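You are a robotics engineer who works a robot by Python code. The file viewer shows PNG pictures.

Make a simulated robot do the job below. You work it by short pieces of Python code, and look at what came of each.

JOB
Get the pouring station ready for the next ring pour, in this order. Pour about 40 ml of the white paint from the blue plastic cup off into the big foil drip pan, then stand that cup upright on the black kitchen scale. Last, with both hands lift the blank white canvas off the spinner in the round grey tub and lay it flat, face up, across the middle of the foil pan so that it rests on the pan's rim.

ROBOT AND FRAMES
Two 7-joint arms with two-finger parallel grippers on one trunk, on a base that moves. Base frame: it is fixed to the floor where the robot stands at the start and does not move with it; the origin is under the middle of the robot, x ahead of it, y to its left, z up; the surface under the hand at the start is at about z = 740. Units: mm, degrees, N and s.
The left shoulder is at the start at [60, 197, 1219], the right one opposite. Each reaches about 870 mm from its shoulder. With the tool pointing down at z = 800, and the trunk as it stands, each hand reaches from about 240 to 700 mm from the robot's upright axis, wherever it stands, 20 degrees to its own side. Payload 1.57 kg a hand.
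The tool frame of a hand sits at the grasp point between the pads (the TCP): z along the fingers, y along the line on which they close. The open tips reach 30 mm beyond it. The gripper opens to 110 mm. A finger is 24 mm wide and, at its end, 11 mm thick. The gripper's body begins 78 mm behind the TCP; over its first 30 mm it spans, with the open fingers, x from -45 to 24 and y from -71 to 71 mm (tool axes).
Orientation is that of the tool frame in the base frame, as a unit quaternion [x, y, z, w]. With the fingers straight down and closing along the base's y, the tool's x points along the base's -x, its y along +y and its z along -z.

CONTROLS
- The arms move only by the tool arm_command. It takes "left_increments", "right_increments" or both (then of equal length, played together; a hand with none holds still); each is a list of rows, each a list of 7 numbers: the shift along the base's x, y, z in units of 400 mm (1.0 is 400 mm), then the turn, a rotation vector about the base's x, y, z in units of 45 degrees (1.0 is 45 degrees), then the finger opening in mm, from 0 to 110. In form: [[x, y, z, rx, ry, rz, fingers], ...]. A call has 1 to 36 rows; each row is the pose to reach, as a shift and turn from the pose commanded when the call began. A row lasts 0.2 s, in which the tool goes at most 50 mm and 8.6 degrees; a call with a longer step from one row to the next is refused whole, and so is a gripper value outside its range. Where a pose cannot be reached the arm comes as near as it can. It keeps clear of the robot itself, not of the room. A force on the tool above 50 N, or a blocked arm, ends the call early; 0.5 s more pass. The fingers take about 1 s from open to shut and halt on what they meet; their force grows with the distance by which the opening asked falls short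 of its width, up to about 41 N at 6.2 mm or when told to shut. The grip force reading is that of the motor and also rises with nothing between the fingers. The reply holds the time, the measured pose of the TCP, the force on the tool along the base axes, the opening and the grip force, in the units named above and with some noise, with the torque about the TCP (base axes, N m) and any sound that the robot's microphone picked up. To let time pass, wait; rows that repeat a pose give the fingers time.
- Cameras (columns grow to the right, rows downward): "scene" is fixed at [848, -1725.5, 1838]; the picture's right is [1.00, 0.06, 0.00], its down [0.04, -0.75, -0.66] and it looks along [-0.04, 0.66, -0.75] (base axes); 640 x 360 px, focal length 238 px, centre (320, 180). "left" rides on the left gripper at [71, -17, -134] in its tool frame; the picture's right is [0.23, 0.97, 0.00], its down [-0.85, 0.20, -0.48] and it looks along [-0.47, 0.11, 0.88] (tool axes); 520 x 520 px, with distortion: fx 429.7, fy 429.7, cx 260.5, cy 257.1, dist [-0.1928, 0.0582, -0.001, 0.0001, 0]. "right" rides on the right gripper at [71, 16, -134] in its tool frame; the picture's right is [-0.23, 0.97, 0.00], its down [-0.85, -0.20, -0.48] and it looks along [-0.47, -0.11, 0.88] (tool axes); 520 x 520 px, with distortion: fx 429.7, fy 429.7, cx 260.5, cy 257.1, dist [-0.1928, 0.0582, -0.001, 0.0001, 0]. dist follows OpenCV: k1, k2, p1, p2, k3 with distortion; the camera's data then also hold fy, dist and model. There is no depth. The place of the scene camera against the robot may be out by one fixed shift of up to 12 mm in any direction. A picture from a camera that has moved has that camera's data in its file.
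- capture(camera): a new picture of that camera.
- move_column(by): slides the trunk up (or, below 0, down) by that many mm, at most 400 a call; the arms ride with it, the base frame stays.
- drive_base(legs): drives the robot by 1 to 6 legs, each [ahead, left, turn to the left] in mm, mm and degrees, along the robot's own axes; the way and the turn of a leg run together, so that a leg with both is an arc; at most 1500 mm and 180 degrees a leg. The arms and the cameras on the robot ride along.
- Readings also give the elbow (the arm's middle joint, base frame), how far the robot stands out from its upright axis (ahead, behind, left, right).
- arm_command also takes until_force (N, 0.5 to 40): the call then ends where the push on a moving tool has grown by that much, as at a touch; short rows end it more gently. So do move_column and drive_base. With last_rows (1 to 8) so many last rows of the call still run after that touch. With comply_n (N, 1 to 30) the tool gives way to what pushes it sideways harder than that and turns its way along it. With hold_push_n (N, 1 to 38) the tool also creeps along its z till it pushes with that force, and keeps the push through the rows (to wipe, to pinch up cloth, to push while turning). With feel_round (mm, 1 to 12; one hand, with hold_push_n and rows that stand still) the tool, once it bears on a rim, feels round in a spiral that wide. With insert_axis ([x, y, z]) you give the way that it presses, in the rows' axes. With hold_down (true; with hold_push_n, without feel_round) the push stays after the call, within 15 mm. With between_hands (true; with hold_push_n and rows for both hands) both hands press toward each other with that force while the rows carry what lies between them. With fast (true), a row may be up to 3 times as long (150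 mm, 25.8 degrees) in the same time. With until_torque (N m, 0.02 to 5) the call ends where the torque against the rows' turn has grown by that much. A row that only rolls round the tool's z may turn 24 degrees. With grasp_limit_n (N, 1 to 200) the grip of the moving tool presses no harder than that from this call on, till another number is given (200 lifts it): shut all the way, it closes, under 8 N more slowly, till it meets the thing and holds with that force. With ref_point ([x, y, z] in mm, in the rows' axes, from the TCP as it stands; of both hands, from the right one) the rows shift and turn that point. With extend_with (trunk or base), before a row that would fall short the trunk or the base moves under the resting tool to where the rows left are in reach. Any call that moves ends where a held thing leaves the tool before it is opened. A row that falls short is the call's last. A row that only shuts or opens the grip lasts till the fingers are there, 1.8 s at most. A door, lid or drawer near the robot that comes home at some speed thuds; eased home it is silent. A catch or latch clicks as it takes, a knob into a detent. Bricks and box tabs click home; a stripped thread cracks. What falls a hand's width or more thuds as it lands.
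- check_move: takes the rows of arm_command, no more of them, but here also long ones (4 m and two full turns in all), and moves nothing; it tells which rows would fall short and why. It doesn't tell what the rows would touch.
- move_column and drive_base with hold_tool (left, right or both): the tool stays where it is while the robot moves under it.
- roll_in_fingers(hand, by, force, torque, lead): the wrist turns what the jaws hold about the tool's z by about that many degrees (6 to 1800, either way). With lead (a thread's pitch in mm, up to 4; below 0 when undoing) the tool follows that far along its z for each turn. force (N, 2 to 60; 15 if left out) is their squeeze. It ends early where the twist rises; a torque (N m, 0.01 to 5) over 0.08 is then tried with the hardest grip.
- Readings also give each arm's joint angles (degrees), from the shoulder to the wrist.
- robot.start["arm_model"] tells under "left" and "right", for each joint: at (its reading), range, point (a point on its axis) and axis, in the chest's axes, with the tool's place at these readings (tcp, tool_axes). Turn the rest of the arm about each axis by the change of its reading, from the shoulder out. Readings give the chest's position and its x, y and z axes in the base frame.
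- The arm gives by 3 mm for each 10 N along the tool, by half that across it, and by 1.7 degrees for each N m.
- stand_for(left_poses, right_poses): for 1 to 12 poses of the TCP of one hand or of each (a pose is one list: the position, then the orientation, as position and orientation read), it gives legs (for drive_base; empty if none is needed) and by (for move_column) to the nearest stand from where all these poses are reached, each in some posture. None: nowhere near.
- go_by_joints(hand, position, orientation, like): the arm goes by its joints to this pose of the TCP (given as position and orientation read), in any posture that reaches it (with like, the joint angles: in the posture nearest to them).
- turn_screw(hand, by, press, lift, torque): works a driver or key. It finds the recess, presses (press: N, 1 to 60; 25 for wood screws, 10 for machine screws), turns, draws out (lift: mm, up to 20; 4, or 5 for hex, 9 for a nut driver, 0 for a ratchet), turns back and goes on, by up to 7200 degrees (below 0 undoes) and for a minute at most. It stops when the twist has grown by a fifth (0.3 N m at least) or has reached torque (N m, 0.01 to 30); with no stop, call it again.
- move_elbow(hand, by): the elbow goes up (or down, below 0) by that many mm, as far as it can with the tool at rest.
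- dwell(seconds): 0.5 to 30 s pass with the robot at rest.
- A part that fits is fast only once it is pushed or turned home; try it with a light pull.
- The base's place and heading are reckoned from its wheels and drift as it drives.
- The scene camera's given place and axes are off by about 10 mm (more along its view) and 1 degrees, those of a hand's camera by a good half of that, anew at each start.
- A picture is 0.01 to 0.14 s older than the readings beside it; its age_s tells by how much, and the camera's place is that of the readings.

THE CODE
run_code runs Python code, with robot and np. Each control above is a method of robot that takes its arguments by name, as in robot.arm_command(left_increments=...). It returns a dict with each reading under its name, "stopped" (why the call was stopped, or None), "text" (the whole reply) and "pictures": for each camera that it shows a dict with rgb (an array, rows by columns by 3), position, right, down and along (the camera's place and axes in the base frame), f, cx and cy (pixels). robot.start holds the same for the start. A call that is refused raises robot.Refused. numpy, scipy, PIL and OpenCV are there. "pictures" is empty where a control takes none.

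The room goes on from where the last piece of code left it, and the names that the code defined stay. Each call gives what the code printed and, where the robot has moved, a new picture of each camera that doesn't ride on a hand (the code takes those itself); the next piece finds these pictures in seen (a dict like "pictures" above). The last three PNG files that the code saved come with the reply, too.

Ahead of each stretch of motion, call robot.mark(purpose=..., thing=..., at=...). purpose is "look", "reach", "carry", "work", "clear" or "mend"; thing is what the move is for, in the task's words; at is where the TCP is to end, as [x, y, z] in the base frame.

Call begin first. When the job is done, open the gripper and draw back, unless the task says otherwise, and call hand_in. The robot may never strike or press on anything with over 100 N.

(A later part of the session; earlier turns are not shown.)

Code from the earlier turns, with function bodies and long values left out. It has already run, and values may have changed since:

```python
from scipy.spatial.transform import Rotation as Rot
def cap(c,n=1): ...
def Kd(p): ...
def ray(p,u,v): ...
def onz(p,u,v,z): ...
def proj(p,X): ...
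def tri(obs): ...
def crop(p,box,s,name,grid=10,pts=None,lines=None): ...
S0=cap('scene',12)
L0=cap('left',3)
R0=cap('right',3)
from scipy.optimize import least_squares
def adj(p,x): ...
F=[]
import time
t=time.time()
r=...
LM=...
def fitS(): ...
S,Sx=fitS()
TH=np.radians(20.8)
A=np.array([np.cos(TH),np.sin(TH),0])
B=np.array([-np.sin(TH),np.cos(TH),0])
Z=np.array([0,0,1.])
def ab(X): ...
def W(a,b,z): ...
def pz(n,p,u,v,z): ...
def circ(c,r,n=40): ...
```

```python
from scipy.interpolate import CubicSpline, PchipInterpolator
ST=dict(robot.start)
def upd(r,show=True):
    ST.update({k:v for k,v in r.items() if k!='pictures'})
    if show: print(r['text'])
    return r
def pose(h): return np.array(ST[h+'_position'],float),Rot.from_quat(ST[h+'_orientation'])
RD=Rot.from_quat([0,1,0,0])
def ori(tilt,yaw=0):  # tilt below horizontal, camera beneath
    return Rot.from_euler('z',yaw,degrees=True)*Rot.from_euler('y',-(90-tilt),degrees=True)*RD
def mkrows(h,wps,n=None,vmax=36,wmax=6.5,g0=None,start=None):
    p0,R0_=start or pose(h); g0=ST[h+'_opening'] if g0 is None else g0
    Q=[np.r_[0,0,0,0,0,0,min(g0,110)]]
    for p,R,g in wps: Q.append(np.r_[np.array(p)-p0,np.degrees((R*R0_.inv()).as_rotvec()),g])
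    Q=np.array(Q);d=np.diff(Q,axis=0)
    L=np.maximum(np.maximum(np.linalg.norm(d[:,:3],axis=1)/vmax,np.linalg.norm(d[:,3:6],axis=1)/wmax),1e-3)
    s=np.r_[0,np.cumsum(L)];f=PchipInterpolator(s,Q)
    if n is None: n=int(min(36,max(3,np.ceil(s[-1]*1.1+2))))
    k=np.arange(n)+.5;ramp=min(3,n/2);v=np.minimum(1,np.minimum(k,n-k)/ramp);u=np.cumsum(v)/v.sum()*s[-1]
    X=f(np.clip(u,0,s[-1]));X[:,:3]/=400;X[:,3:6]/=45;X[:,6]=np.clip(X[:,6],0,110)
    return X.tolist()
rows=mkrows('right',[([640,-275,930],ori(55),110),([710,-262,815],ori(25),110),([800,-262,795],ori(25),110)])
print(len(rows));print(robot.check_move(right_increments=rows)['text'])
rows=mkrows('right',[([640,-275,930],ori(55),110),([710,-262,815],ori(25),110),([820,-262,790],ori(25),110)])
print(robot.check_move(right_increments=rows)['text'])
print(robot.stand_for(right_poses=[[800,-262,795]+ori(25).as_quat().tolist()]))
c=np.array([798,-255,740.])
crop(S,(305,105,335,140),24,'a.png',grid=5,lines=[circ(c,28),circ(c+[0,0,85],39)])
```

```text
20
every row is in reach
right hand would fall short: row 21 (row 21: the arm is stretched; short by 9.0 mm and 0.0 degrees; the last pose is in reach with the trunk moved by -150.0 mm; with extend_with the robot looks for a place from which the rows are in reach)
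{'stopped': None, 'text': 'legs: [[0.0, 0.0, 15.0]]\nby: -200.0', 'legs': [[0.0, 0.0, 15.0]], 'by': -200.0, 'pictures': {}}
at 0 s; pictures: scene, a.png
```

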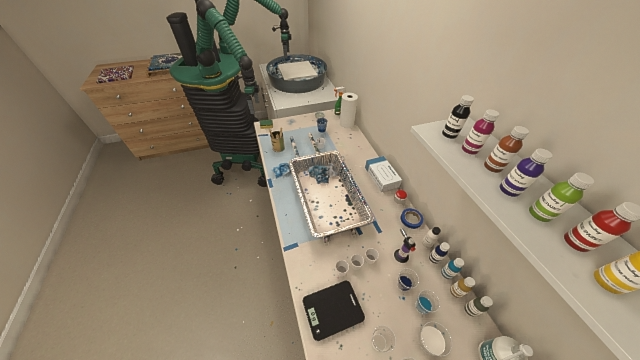

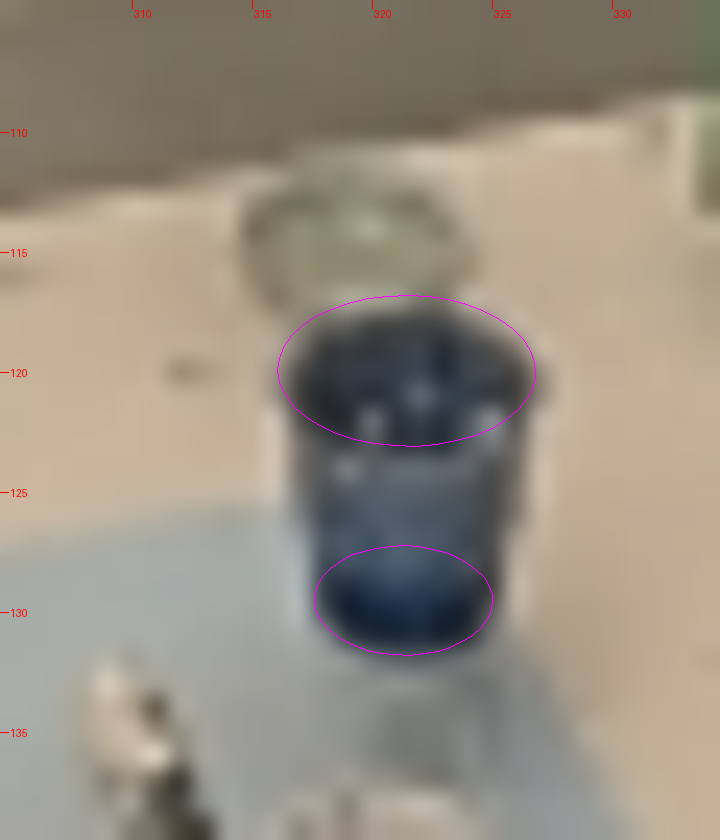

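```python
robot.mark(purpose='reach',thing='blue plastic cup',at=[798,-257,790])
r=upd(robot.arm_command(right_increments=mkrows('right',[([665,-268,1000],ori(55),110)])))
R1=cap('right',3);S1=adj(cap('scene',4),Sx);T1=dict(ST)
r=upd(robot.move_column(by=-80))
R2=cap('right',3);L2=cap('left',3);S2=adj(cap('scene',4),Sx);T2=dict(ST)
crop(R1,(0,0,520,520),2,'a.png',grid=20);crop(R2,(0,0,520,520),2,'b.png',grid=20);crop(L2,(0,0,520,520),2,'c.png',grid=20)
```

```text
time_s: 3.4
left_position: [492.4, 249.1, 1104.0]
left_orientation: [0.0, 1.0, 0.0, -0.001]
left_force: [0.3, -0.3, 0.1]
left_wrist_torque: [-0.01, 0.0, -0.02]
left_opening: 110.0
left_finger_force: 0.0
left_joint angles: [3.7, 23.2, -3.9, 100.5, 1.8, 56.4, -8.3]
left_elbow: [213.6, 211.4, 1487.9]
right_position: [663.7, -268.1, 999.8]
right_orientation: [0.002, 0.954, 0.0, 0.3]
right_force: [0.7, 1.1, 0.8]
right_wrist_torque: [0.03, 0.01, -0.02]
right_opening: 110.1
right_finger_force: 0.1
right_joint angles: [13.9, 44.4, 7.1, 96.2, 10.0, 5.0, -19.9]
right_elbow: [295.5, -252.1, 1416.7]
right joints allow a turn about the tool's z of: [250.0, -230.0]
trunk travel left (down, up): [-714.0, 276.0]
robot x, y, heading: [0.9, -0.2, -0.1]
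stands out: [691.0, 289.0, 319.0, 339.0]
chest position: [3.8, -0.1, 1217.9]
chest axes: [[1.0, 0.0, -0.0027], [0.0, 1.0, 0.0002], [0.0027, -0.0002, 1.0]]
time_s: 5.0
left_position: [491.8, 248.5, 1026.0]
left_orientation: [0.0, 1.0, 0.0, -0.001]
left_force: [0.2, -0.1, -0.2]
left_wrist_torque: [0.02, -0.04, 0.01]
left_opening: 110.0
left_finger_force: 0.2
left_joint angles: [3.8, 23.1, -3.8, 100.4, 1.8, 56.5, -8.2]
left_elbow: [213.3, 207.8, 1414.2]
right_position: [663.6, -268.2, 921.8]
right_orientation: [0.002, 0.954, 0.0, 0.3]
right_force: [-0.4, 0.3, -0.4]
right_wrist_torque: [-0.01, -0.01, -0.03]
right_opening: 110.1
right_finger_force: 0.0
right_joint angles: [14.4, 44.3, 7.8, 96.2, 5.8, 5.1, -16.0]
right_elbow: [295.2, -253.9, 1336.7]
trunk travel left (down, up): [-634.0, 356.0]
robot x, y, heading: [0.9, -0.2, -0.1]
stands out: [691.0, 289.0, 320.0, 339.0]
chest position: [4.6, -0.4, 1139.2]
chest axes: [[1.0, 0.0, -0.0022], [0.0, 1.0, 0.0002], [0.0022, -0.0002, 1.0]]
at 5 s; pictures: scene, a.png, b.png, c.png
```

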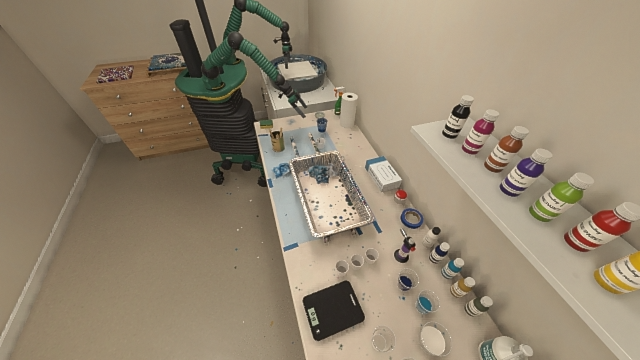

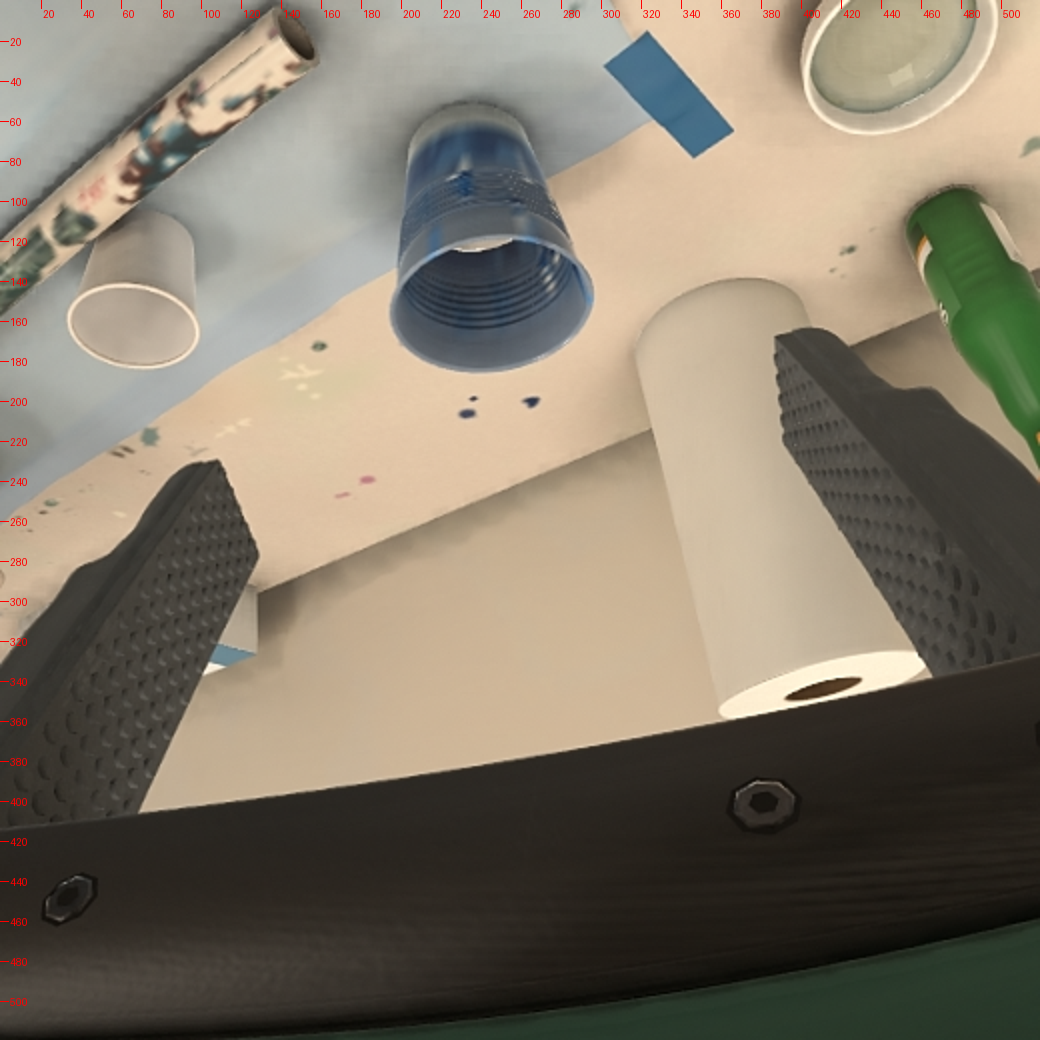

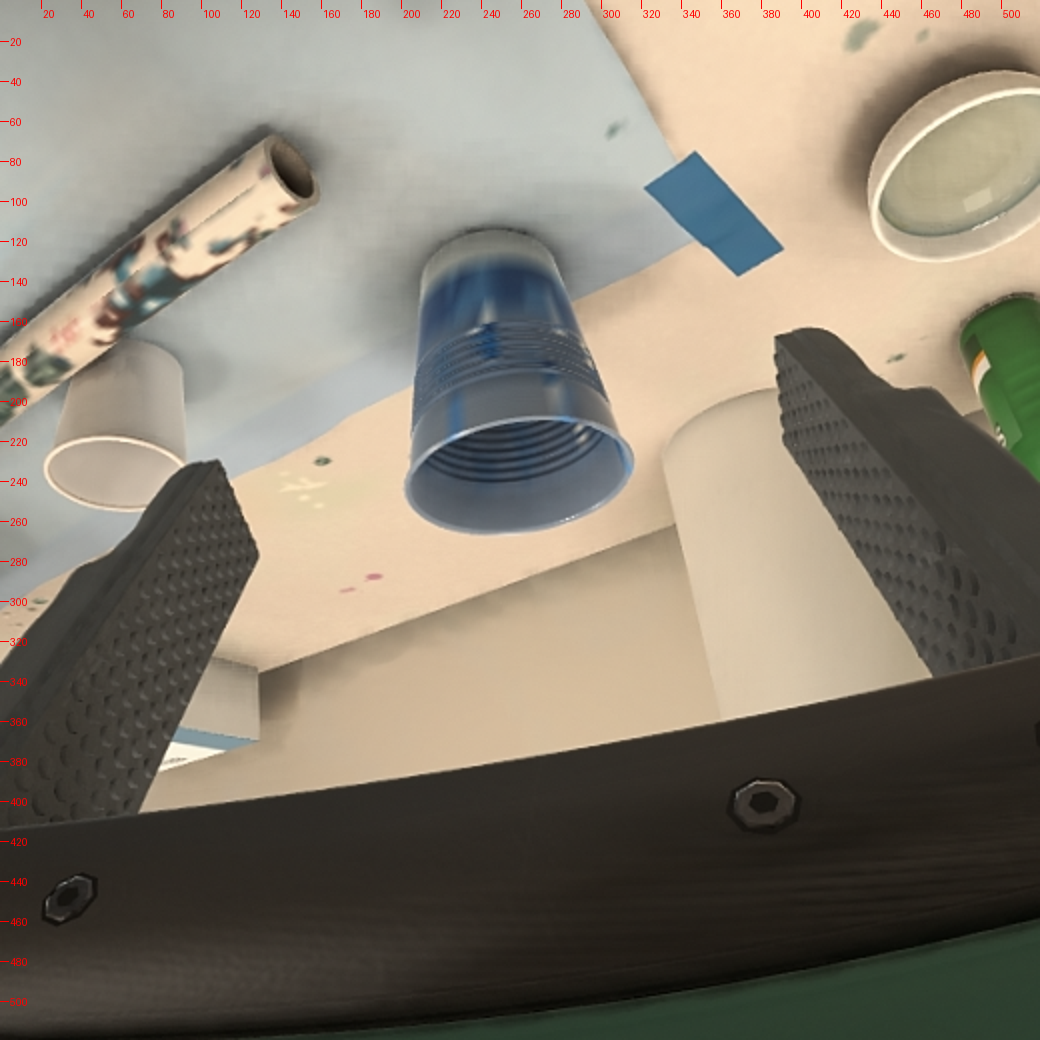

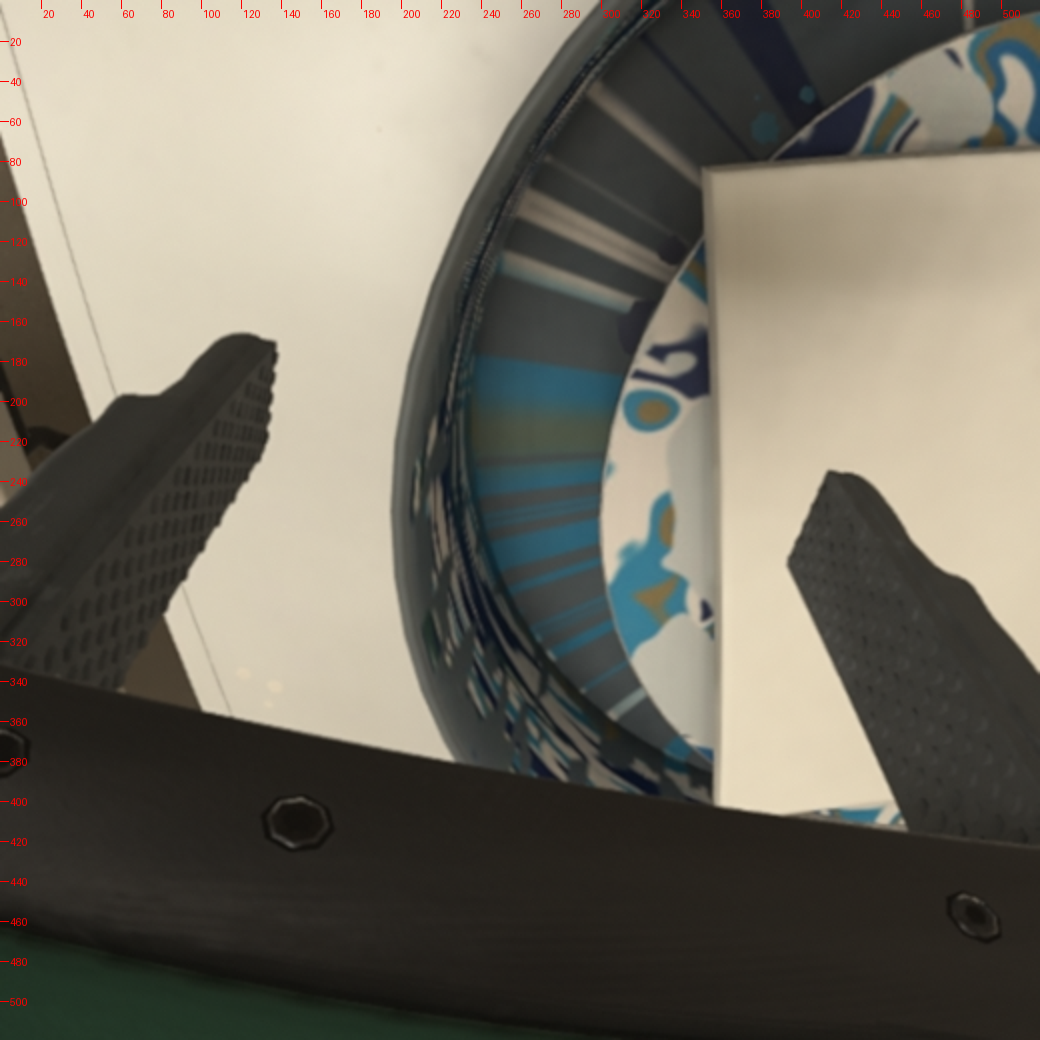

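```python
crop(R1,(180,40,310,200),7,'a.png');crop(R2,(190,105,330,275),7,'b.png')
for a,b in [((603,66),(643,187)),((647,30),(695,150)),((734,131),(784,249)),((694,158),(738,277)),((319,346),(322,461)),((367,480),(374,577)),((849,250),(897,358))]:
    print(tri([(R1,a[0]/2-.5,a[1]/2-.5),(R2,b[0]/2-.5,b[1]/2-.5)]))
```

```text
(array([ 766.7, -216.9,  738.2]), [np.float64(0.008055747121832903), np.float64(0.008055747121814468)])
(array([ 752.8, -196.3,  739.2]), [np.float64(0.008576136557707349), np.float64(0.008576136557591502)])
(array([ 818.8, -158.1,  738.5]), [np.float64(0.008423132592241974), np.float64(0.008423132592377952)])
(array([ 829.3, -178.8,  740.2]), [np.float64(0.07080195181982309), np.float64(0.07080195181976824)])
(array([ 901.7, -402.1,  740.9]), [np.float64(0.02758552673306638), np.float64(0.027585526733008642)])
(array([1058.9, -429. ,  741.6]), [np.float64(0.30140858803040316), np.float64(0.30140858803031184)])
(array([924.4, -86.9, 738.4]), [np.float64(0.08935497942560229), np.float64(0.08935497942571467)])
at 5 s; pictures: a.png, b.png
```

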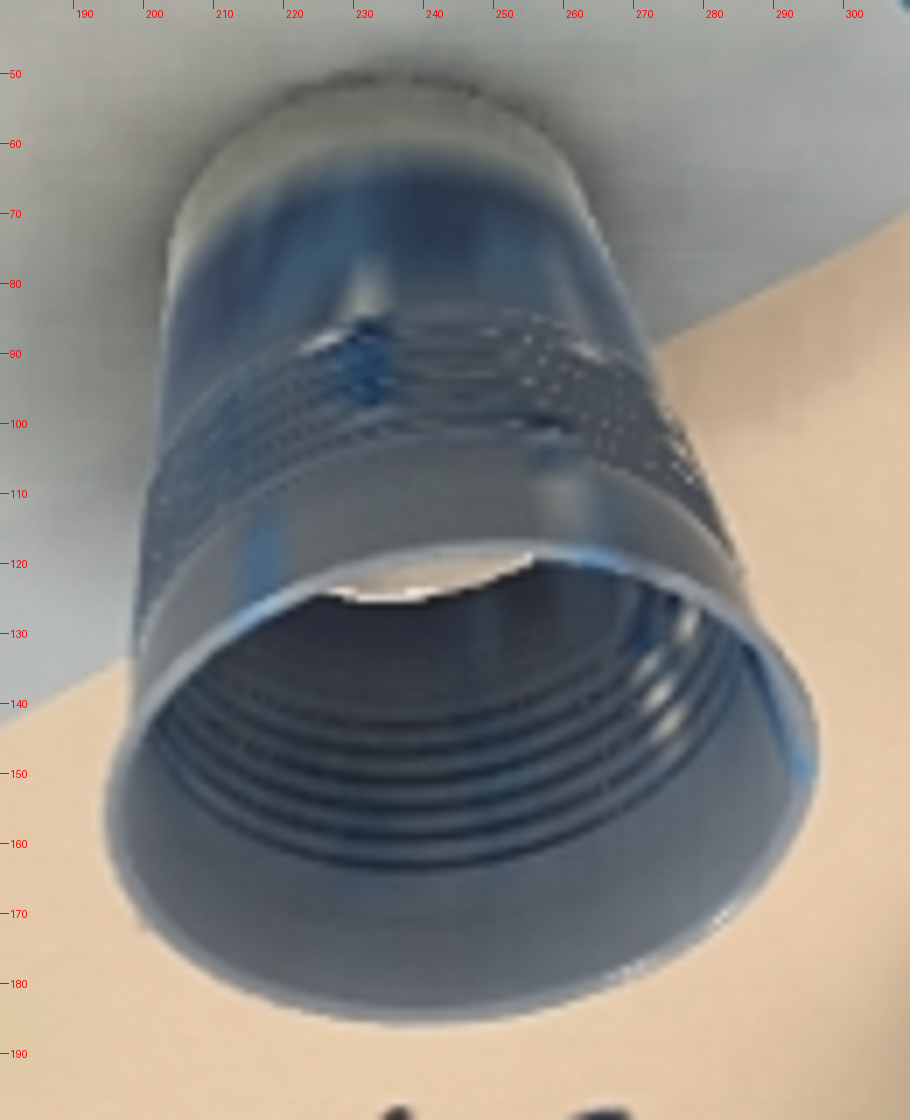

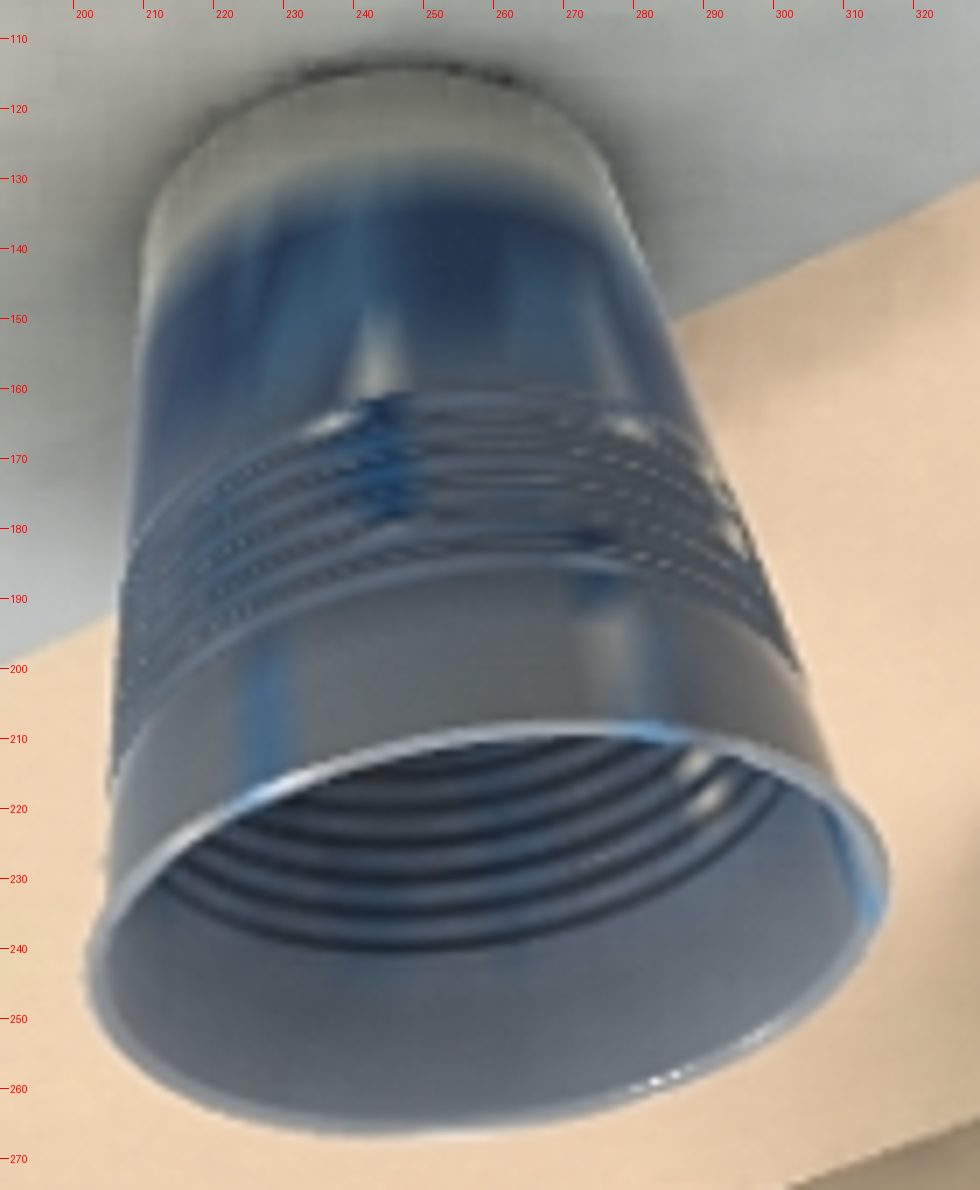

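```python
def unc(box,s,pts): return [(x/s+box[0]-.5,y/s+box[1]-.5) for x,y in pts]
rim1=unc((180,40),7,[(104,810),(130,900),(200,973),(300,1014),(400,1025),(500,1017),(600,992),(700,945),(780,868),(819,750),(790,665),(700,582),(600,547),(500,539),(400,553),(300,587),(200,646),(132,726)])
rim2=unc((190,105),7,[(86,970),(120,1050),(200,1105),(300,1130),(400,1136),(500,1130),(600,1110),(700,1077),(800,1022),(889,875),(850,797),(750,742),(650,722),(550,719),(450,729),(350,752),(250,792),(150,858)])
base1=unc((180,40),7,[(172,235),(205,172),(260,117),(330,84),(400,76),(470,90),(540,135),(575,180)])
base2=unc((190,105),7,[(147,230),(175,170),(240,113),(320,78),(400,67),(480,77),(560,113),(605,165)])
paint=unc((180,40),7,[(330,593),(360,601),(400,602),(450,594),(500,576),(530,558)])
def cres(p,pts,c,z,r): return [np.linalg.norm(onz(p,u,v,z)[:2]-c)-r for u,v in pts]
def res(x): return np.r_[cres(R1,rim1,x[:2],x[2],x[3]),cres(R2,rim2,x[:2],x[2],x[3]),cres(R1,base1,x[:2],x[4],x[5]),cres(R2,base2,x[:2],x[4],x[5])]
o=least_squares(res,[798,-257,822,38,740,28]);print(o.x,o.fun.std());CUP=o.x
for wall in [0.8,1.5,2.5]:
    rr=lambda z:CUP[5]-.5+(CUP[3]-wall-CUP[5]+.5)*(z-CUP[4])/(CUP[2]-CUP[4])
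    o=least_squares(lambda x:cres(R1,paint,CUP[:2],x[0],rr(x[0])),[780]);h=o.x[0]-CUP[4]-1;r0=rr(CUP[4]+1);r1=rr(o.x[0])
    print(wall,o.x,o.fun,np.pi*h/3*(r0*r0+r0*r1+r1*r1)/1000)
# silhouette radii
def sil(p,u,v,c):
    r=ray(p,u,v);o=p['position'];t=((c-o[:2])@r[:2])/(r[:2]@r[:2]);X=o+t*r;return X[2],np.linalg.norm(X[:2]-c)
for u,v in unc((190,105),7,[(141,300),(136,400),(130,500),(119,600),(112,700),(107,800),(106,880),(632,225),(668,310),(705,420),(747,520),(783,620),(812,700),(836,770)]): print(np.array(sil(R2,u,v,CUP[:2])))
```

```text
[ 792.4 -283.9  840.2   41.2  743.3   27.6] 0.3414303770744105
0.8 [775.6] [-0.2  0.6  0.7  0.3 -0.4 -1.1] 85.27302137771528
1.5 [775.8] [-0.2  0.6  0.7  0.3 -0.4 -1.1] 85.21514467796074
2.5 [776.1] [-0.2  0.6  0.7  0.3 -0.4 -1.1] 85.12221751384789
[749.8  28.9]
[764.9  30.5]
[779.2  32.1]
[792.9  34.2]
[806.   35.8]
[818.6  37.2]
[828.2  37.9]
[749.5  28.8]
[763.4  30.8]
[780.   32.2]
[794.7  34.4]
[808.5  35.9]
[819.1  37.1]
[828.1  37.9]
at 5 s; pictures: none, as the robot has not moved
```

```python
RG=ori(25); zt=RG.apply([0,0,1]); G=np.array([793,-284,801.])
robot.mark(purpose='reach',thing='blue plastic cup',at=G.tolist())
r=upd(robot.arm_command(right_increments=mkrows('right',[(G-85*zt,RG,110)])))
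R3=cap('right',3);S3=adj(cap('scene',4),Sx);T3=dict(ST)
r=upd(robot.dwell(seconds=2))
p,R=pose('right')
tips=[p+R.apply([x,y,30]) for x in(-12,12) for y in (-55,55)]
crop(R3,(0,0,520,520),2,'a.png',grid=20,pts=tips,lines=[circ([*CUP[:2],CUP[2]],CUP[3]),circ([*CUP[:2],CUP[4]],CUP[5])])
```

```text
time_s: 6.9
left_position: [492.3, 247.6, 1023.4]
left_orientation: [0.0, 1.0, 0.001, -0.001]
left_force: [-0.1, -0.8, 0.1]
left_wrist_torque: [0.02, 0.0, 0.01]
left_opening: 110.0
left_finger_force: 0.0
left_joint angles: [3.8, 23.1, -3.8, 100.6, 1.8, 56.3, -8.2]
left_elbow: [215.6, 207.9, 1411.1]
right_position: [714.7, -282.7, 835.5]
right_orientation: [-0.001, 0.843, -0.004, 0.538]
right_force: [-0.4, -0.4, -0.2]
right_wrist_torque: [0.0, -0.01, -0.01]
right_opening: 110.1
right_finger_force: 0.1
right_joint angles: [30.7, 72.9, 25.3, 91.6, -12.8, -41.7, -22.3]
right_elbow: [330.1, -341.5, 1201.9]
right joints allow a turn about the tool's z of: [210.0, -200.0]
trunk travel left (down, up): [-634.0, 356.0]
robot x, y, heading: [0.9, -0.2, -0.1]
stands out: [748.0, 289.0, 319.0, 413.0]
chest position: [3.4, 0.8, 1139.0]
chest axes: [[1.0, 0.0, -0.0028], [0.0, 1.0, 0.0005], [0.0028, -0.0005, 1.0]]
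time_s: 8.9
left_position: [492.3, 247.7, 1023.4]
left_orientation: [0.0, 1.0, 0.001, -0.001]
left_force: [-0.8, -0.7, -0.5]
left_mean force: [0.24, -0.07, -0.22]
left_wrist_torque: [0.0, -0.02, -0.01]
left_opening: 110.0
left_finger_force: 0.0
left_joint angles: [3.8, 23.1, -3.8, 100.5, 1.7, 56.3, -8.2]
left_elbow: [213.1, 209.8, 1410.5]
right_position: [715.6, -282.5, 836.1]
right_orientation: [-0.001, 0.843, -0.003, 0.538]
right_force: [-0.4, 1.0, -0.3]
right_mean force: [-0.04, -0.06, -0.16]
right_wrist_torque: [0.01, 0.02, -0.01]
right_opening: 110.1
right_finger_force: 0.1
right_joint angles: [30.7, 73.0, 25.3, 91.5, -13.0, -41.6, -22.2]
right_elbow: [330.4, -341.0, 1203.6]
trunk travel left (down, up): [-634.0, 356.0]
robot x, y, heading: [0.9, -0.2, -0.1]
stands out: [748.0, 289.0, 319.0, 413.0]
chest position: [3.3, 0.9, 1139.0]
chest axes: [[1.0, 0.0, -0.0027], [0.0, 1.0, 0.0005], [0.0027, -0.0005, 1.0]]
at 9 s; pictures: scene, a.png
```

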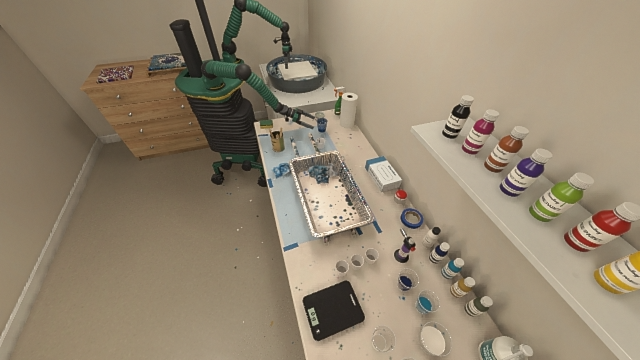

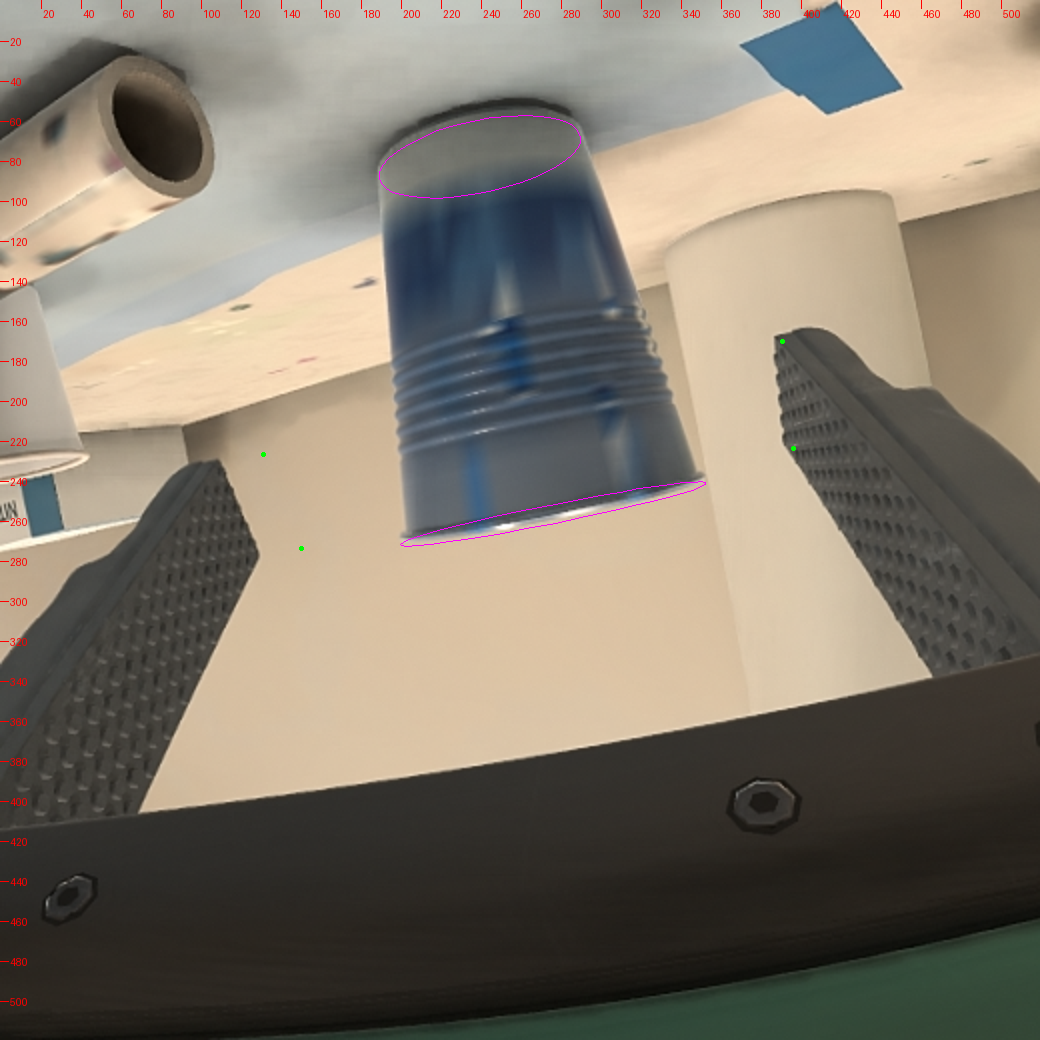

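```python
def adjH(p,x):
    q=dict(p);M=np.stack([p['right'],p['down'],p['along']],1);M=Rot.from_matrix(M).as_matrix()
    q['position']=np.array(p['position'])+M@x[:3]
    M2=M@Rot.from_rotvec(np.radians(x[3:6])).as_matrix()
    q['right'],q['down'],q['along']=M2.T
    return q
h2=lambda a:(a[0]/2-.5,a[1]/2-.5)
feat=[[(603,66),(643,187),(739,45)],[(647,30),(695,150),(837,1)],[(734,131),(784,249),(903,89)],[(694,158),(738,277),(828,115)],[(319,346),(322,461),(240,307)],[(367,480),(374,577),(279,359)],[(849,250),(897,358),(979,161)]]
tipsR=[((12,-55,30),(218,460)),((-12,-55,30),(259,555)),((12,55,30),(775,336)),((-12,55,30),(784,438))]
p3,Rr3=np.array(T3['right_position']),Rot.from_quat(T3['right_orientation'])
def res(x):
    C=[adjH(p,x) for p in (R1,R2,R3)];r=[x[:3]/4,x[3:6]/.45]
    for i,f in enumerate(feat):
        X=np.r_[x[9+2*i:11+2*i],740+x[6]]
        for c,o in zip(C,f): r.append((proj(c,X)[0]-h2(o))/1.2)
    for t,o in tipsR:
        t=np.array(t,float);t[1]+=np.sign(t[1])*x[7];t[2]+=x[8]
        r.append((proj(C[2],p3+Rr3.apply(t))[0]-h2(o))/1.5)
    r.append([x[6]/2,x[7]/1.5,x[8]/1.5])
    return np.concatenate(r)
x0=np.r_[np.zeros(9),np.concatenate([onz(R1,*h2(f[0]),740)[:2] for f in feat])]
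o=least_squares(res,x0);print(np.round(o.x[:9],2).tolist(),o.fun);Rx=o.x[:6]
C1,C2,C3=[adjH(p,Rx) for p in (R1,R2,R3)]
def res(x): 
    e=[np.array(sil(C3,*h2(a),x[:2]))-[x[2],x[3]] for a in [(400,536),(706,477)]]
    return np.r_[cres(C1,rim1,x[:2],x[2],x[3]),cres(C2,rim2,x[:2],x[2],x[3]),cres(C1,base1,x[:2],x[4],x[5]),cres(C2,base2,x[:2],x[4],x[5]),e[0],e[1]]
o=least_squares(res,[798,-257,822,38,740,28]);print(o.x,o.fun.std(),o.fun[-4:]);CUP=o.x
rr=lambda z:CUP[5]-.5+(CUP[3]-2-CUP[5]+.5)*(z-CUP[4])/(CUP[2]-CUP[4])
o=least_squares(lambda x:cres(C1,paint,CUP[:2],x[0],rr(x[0])),[780]);print(o.x)
crop(R3,(170,40,370,280),5,'a.png')
```

```text
[4.43, -1.67, 5.22, -0.17, 0.24, 0.39, -1.05, 2.35, 0.71] [ 1.1 -0.4  1.3 -0.4  0.5  0.9 -0.2 -0.1  0.6  0.5 -0.3 -0.5 -0.2 -0.4  0.6  0.1 -0.3  0.1  0.1 -0.3  0.7  0.1 -0.6 -0.2 -0.1 -0.1  0.6  0.  -0.5
 -0.2 -0.2 -0.2  0.3 -0.   0.   0.5 -3.8 -0.4 -4.  -0.2  6.7  1.3  0.3 -0.4  0.7 -0.1 -0.9 -0.   0.1 -0.2  0.4  0.2 -0.5 -1.1  0.4  1.7 -0.5  1.6
  0.5]
[ 797.9 -278.2  838.    41.3  741.3   27.5] 0.425590140505612 [ 0.1  0.2  1.3 -0.6]
[774.3]
at 9 s; pictures: a.png
```

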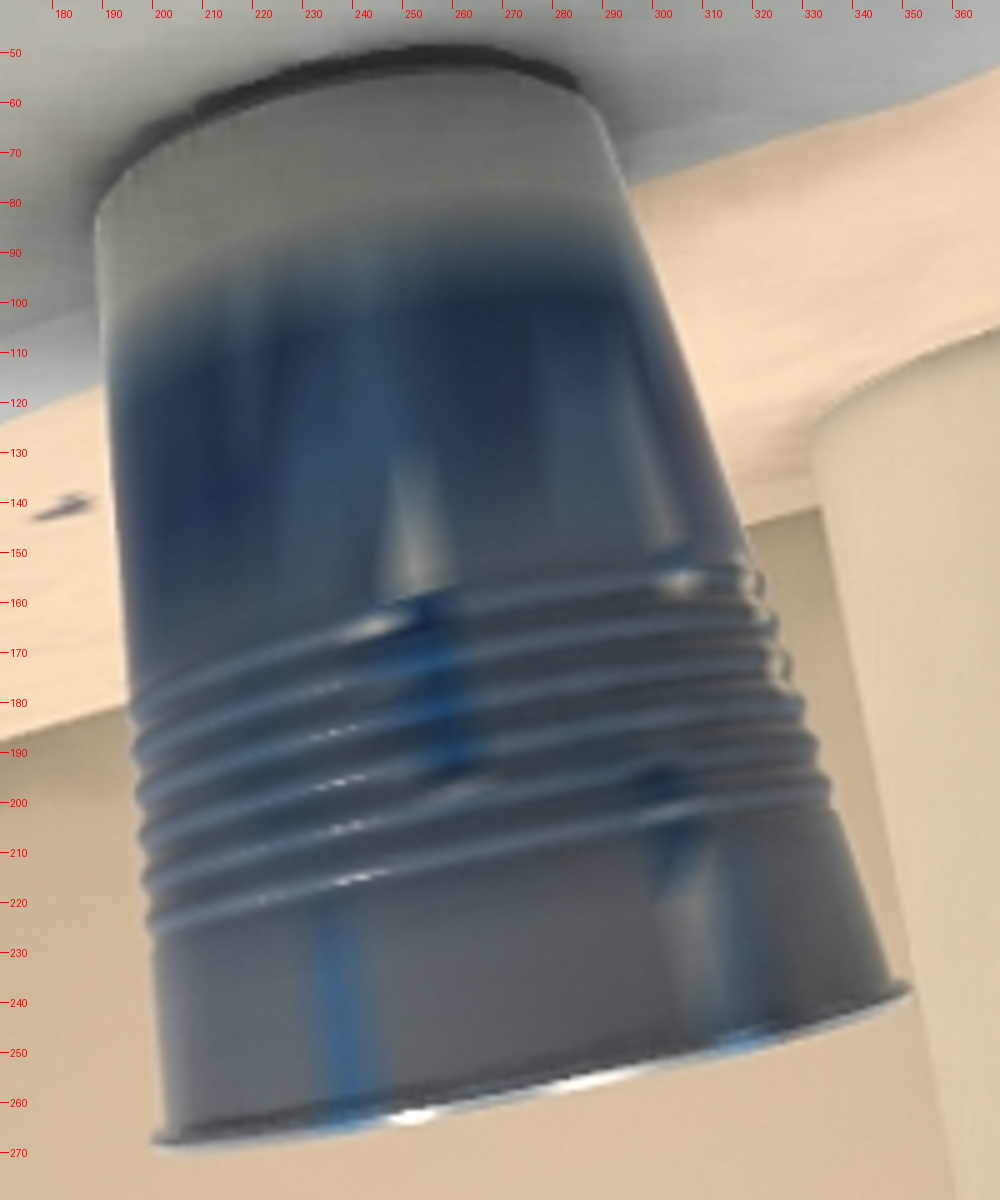

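```python
feat[5]=feat[5][:2]
def resH(x):
    C=[adjH(p,x) for p in (R1,R2,R3)];r=[x[:3]/4,x[3:6]/.45]
    for i,f in enumerate(feat):
        X=np.r_[x[9+2*i:11+2*i],740+x[6]]
        for c,o in zip(C,f): r.append((proj(c,X)[0]-h2(o))/1.0)
    for t,o in tipsR:
        t=np.array(t,float);t[1]+=np.sign(t[1])*x[7];t[2]+=x[8]
        r.append((proj(C[2],p3+Rr3.apply(t))[0]-h2(o))/1.5)
    r.append([x[6]/2,x[7]/2.5,x[8]/1.5])
    return np.concatenate(r)
o=least_squares(resH,x0);print(np.round(o.x[:9],2).tolist());Rx=o.x[:6]
C1,C2,C3=[adjH(p,Rx) for p in (R1,R2,R3)]
o=least_squares(res,[798,-257,822,38,740,28]);print(o.x,o.fun.std());CUP=o.x
G=np.r_[CUP[:2],802.]
assert np.linalg.norm(G[:2]-[797.5,-278.5])<4
robot.mark(purpose='reach',thing='blue plastic cup',at=G.tolist())
r=upd(robot.arm_command(right_increments=mkrows('right',[(G,RG,110)],vmax=22)),False);print(r['stopped'],r['right_position'],r['right_force'])
R4=adjH(cap('right',2),Rx)
r=upd(robot.arm_command(right_increments=[[0,0,0,0,0,0,0]],grasp_limit_n=9))
R5=adjH(cap('right',3),Rx);T5=dict(ST);S5=adj(cap('scene',4),Sx)
ln=[circ([*CUP[:2],CUP[2]],CUP[3]),circ([*CUP[:2],CUP[4]],CUP[5])]
crop(R4,(0,0,520,520),2,'a.png',grid=20,lines=ln);crop(R5,(0,0,520,520),2,'b.png',grid=20,lines=ln)
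```

```text
[3.92, -0.49, 3.07, 0.08, 0.42, 0.18, -1.58, 2.99, 0.28]
[ 796.  -277.6  838.8   41.2  741.9   27.7] 0.339666524885525
None [794.9, -279.3, 800.8] [-0.4, -0.2, 1.0]
time_s: 13.7
left_position: [492.1, 247.9, 1023.4]
left_orientation: [0.0, 1.0, 0.001, -0.001]
left_force: [-0.7, -0.8, -1.8]
left_mean force: [0.06, -0.16, 0.07]
left_wrist_torque: [0.0, -0.03, 0.02]
left_opening: 110.0
left_finger_force: 0.0
left_joint angles: [3.8, 23.1, -3.8, 100.6, 1.7, 56.3, -8.2]
left_elbow: [215.8, 210.6, 1411.5]
right_position: [794.7, -279.7, 800.6]
right_orientation: [-0.003, 0.844, 0.001, 0.536]
right_force: [-0.1, 0.1, 1.4]
right_mean force: [0.01, -0.06, 0.03]
right_wrist_torque: [0.05, 0.0, 0.04]
right_opening: 69.8
right_finger_force: 5.6
right_joint angles: [23.5, 86.9, 26.1, 61.3, -16.2, -26.4, -18.6]
right_elbow: [352.4, -302.2, 1125.0]
right joints allow a turn about the tool's z of: [180.0, -260.0]
trunk travel left (down, up): [-634.0, 356.0]
robot x, y, heading: [0.9, -0.2, -0.1]
stands out: [828.0, 289.0, 319.0, 379.0]
chest position: [3.3, 1.1, 1139.0]
chest axes: [[1.0, 0.0, -0.0027], [0.0, 1.0, 0.0003], [0.0027, -0.0003, 1.0]]
at 14 s; pictures: scene, a.png, b.png
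```

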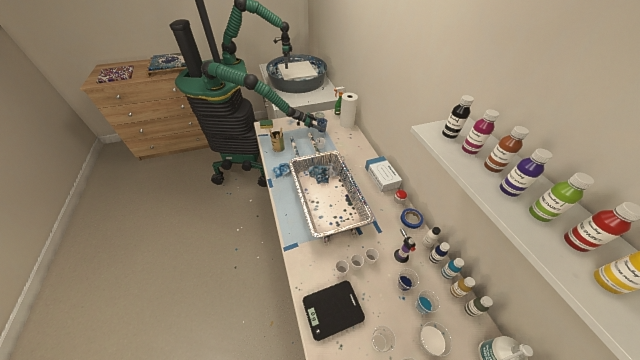

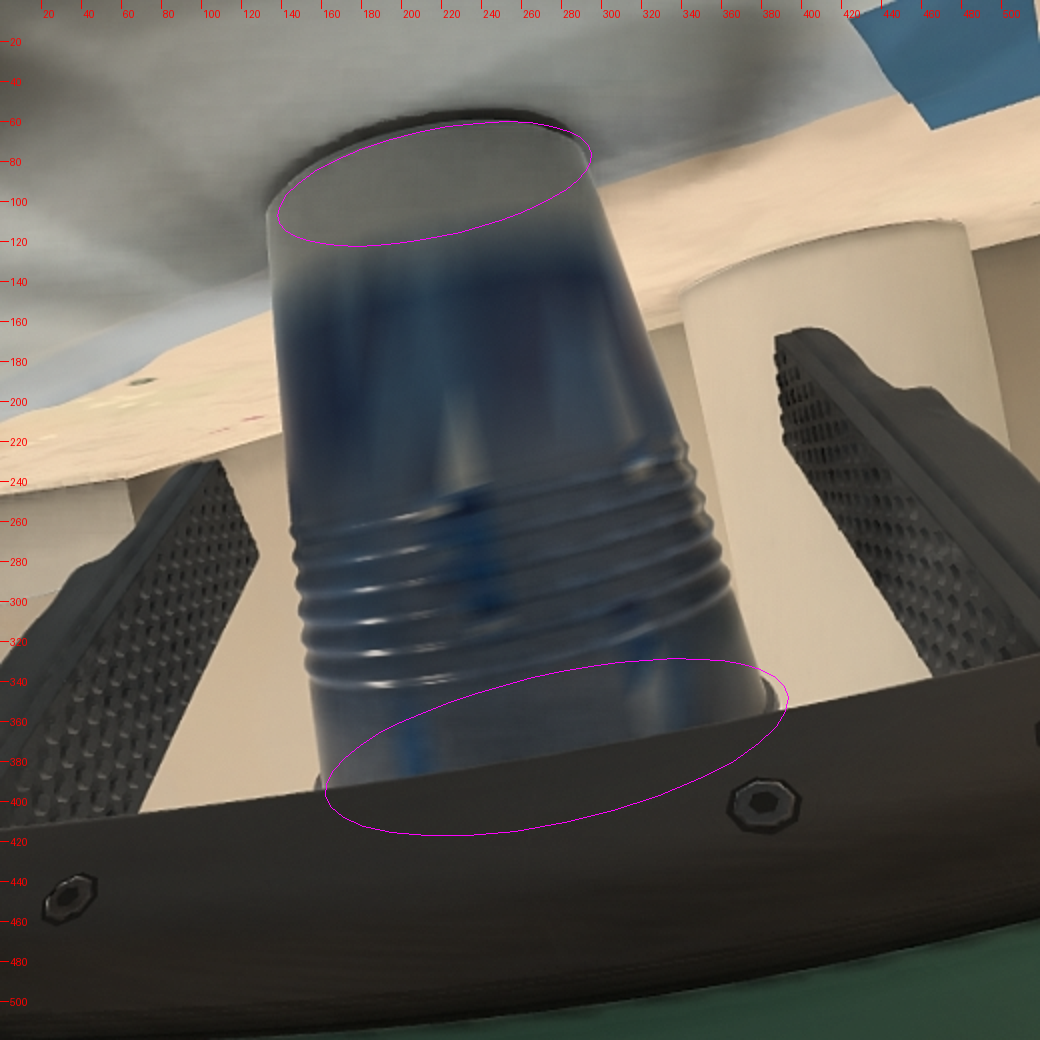

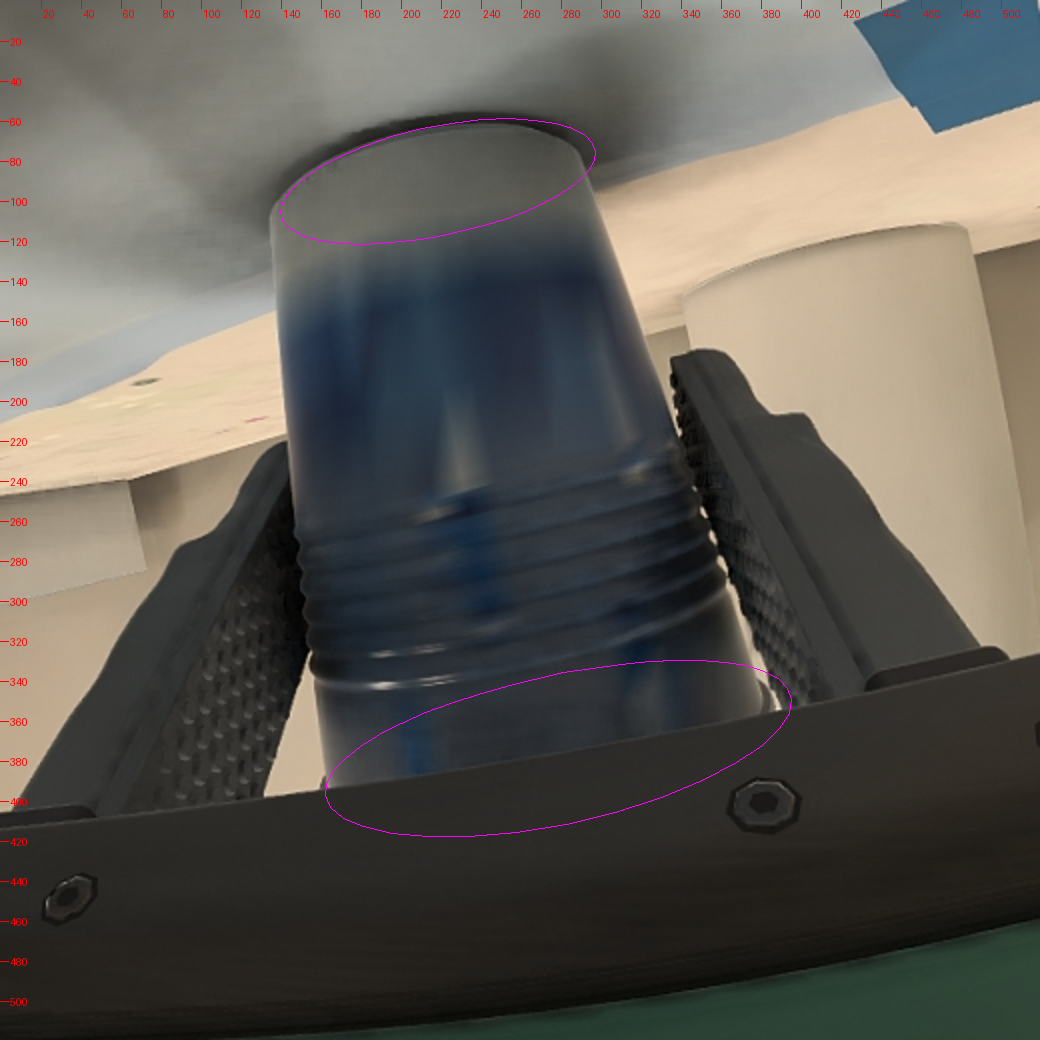

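```python
robot.mark(purpose='carry',thing='blue plastic cup',at=[647,-80,985])
rows=mkrows('right',[([785,-275,880],RG,0),([647,-80,985],RG,0)],g0=0,vmax=28)
print(robot.check_move(right_increments=rows)['text'])
r=upd(robot.arm_command(right_increments=rows))
R6=adjH(cap('right',3),Rx);T6=dict(ST);S6=adj(cap('scene',4),Sx)
def tp(T,h): return np.array(T[h+'_position'],float),Rot.from_quat(T[h+'_orientation'])
def ride(X,Ta,Tb,h='right'):
    pa,Ra=tp(Ta,h);pb,Rb=tp(Tb,h);return pb+(Rb*Ra.inv()).apply(np.array(X)-pa)
crop(R6,(0,0,520,520),2,'a.png',grid=20,lines=[ride(l,T5,T6) for l in ln])
```

```text
every row is in reach
time_s: 17.5
left_position: [491.9, 247.4, 1023.2]
left_orientation: [0.0, 1.0, 0.0, -0.001]
left_force: [0.6, 0.0, -0.2]
left_wrist_torque: [-0.02, 0.0, -0.01]
left_opening: 110.0
left_finger_force: 0.1
left_joint angles: [3.8, 23.2, -3.8, 100.5, 1.7, 56.4, -8.2]
left_elbow: [215.2, 209.6, 1409.8]
right_position: [649.4, -78.0, 983.8]
right_orientation: [0.001, 0.843, 0.0, 0.539]
right_force: [0.5, -0.5, -1.3]
right_wrist_torque: [0.01, -0.01, 0.0]
right_opening: 68.5
right_finger_force: 8.4
right_joint angles: [4.6, 43.3, 26.9, 116.3, 28.3, -49.9, -29.8]
right_elbow: [298.2, -200.3, 1343.0]
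right joints allow a turn about the tool's z of: [270.0, -130.0]
trunk travel left (down, up): [-634.0, 356.0]
robot x, y, heading: [0.9, -0.2, -0.1]
stands out: [681.0, 289.0, 320.0, 269.0]
chest position: [2.6, 0.7, 1138.8]
chest axes: [[1.0, 0.0, -0.0027], [0.0, 1.0, -0.0005], [0.0027, 0.0005, 1.0]]
at 17 s; pictures: scene, a.png
```

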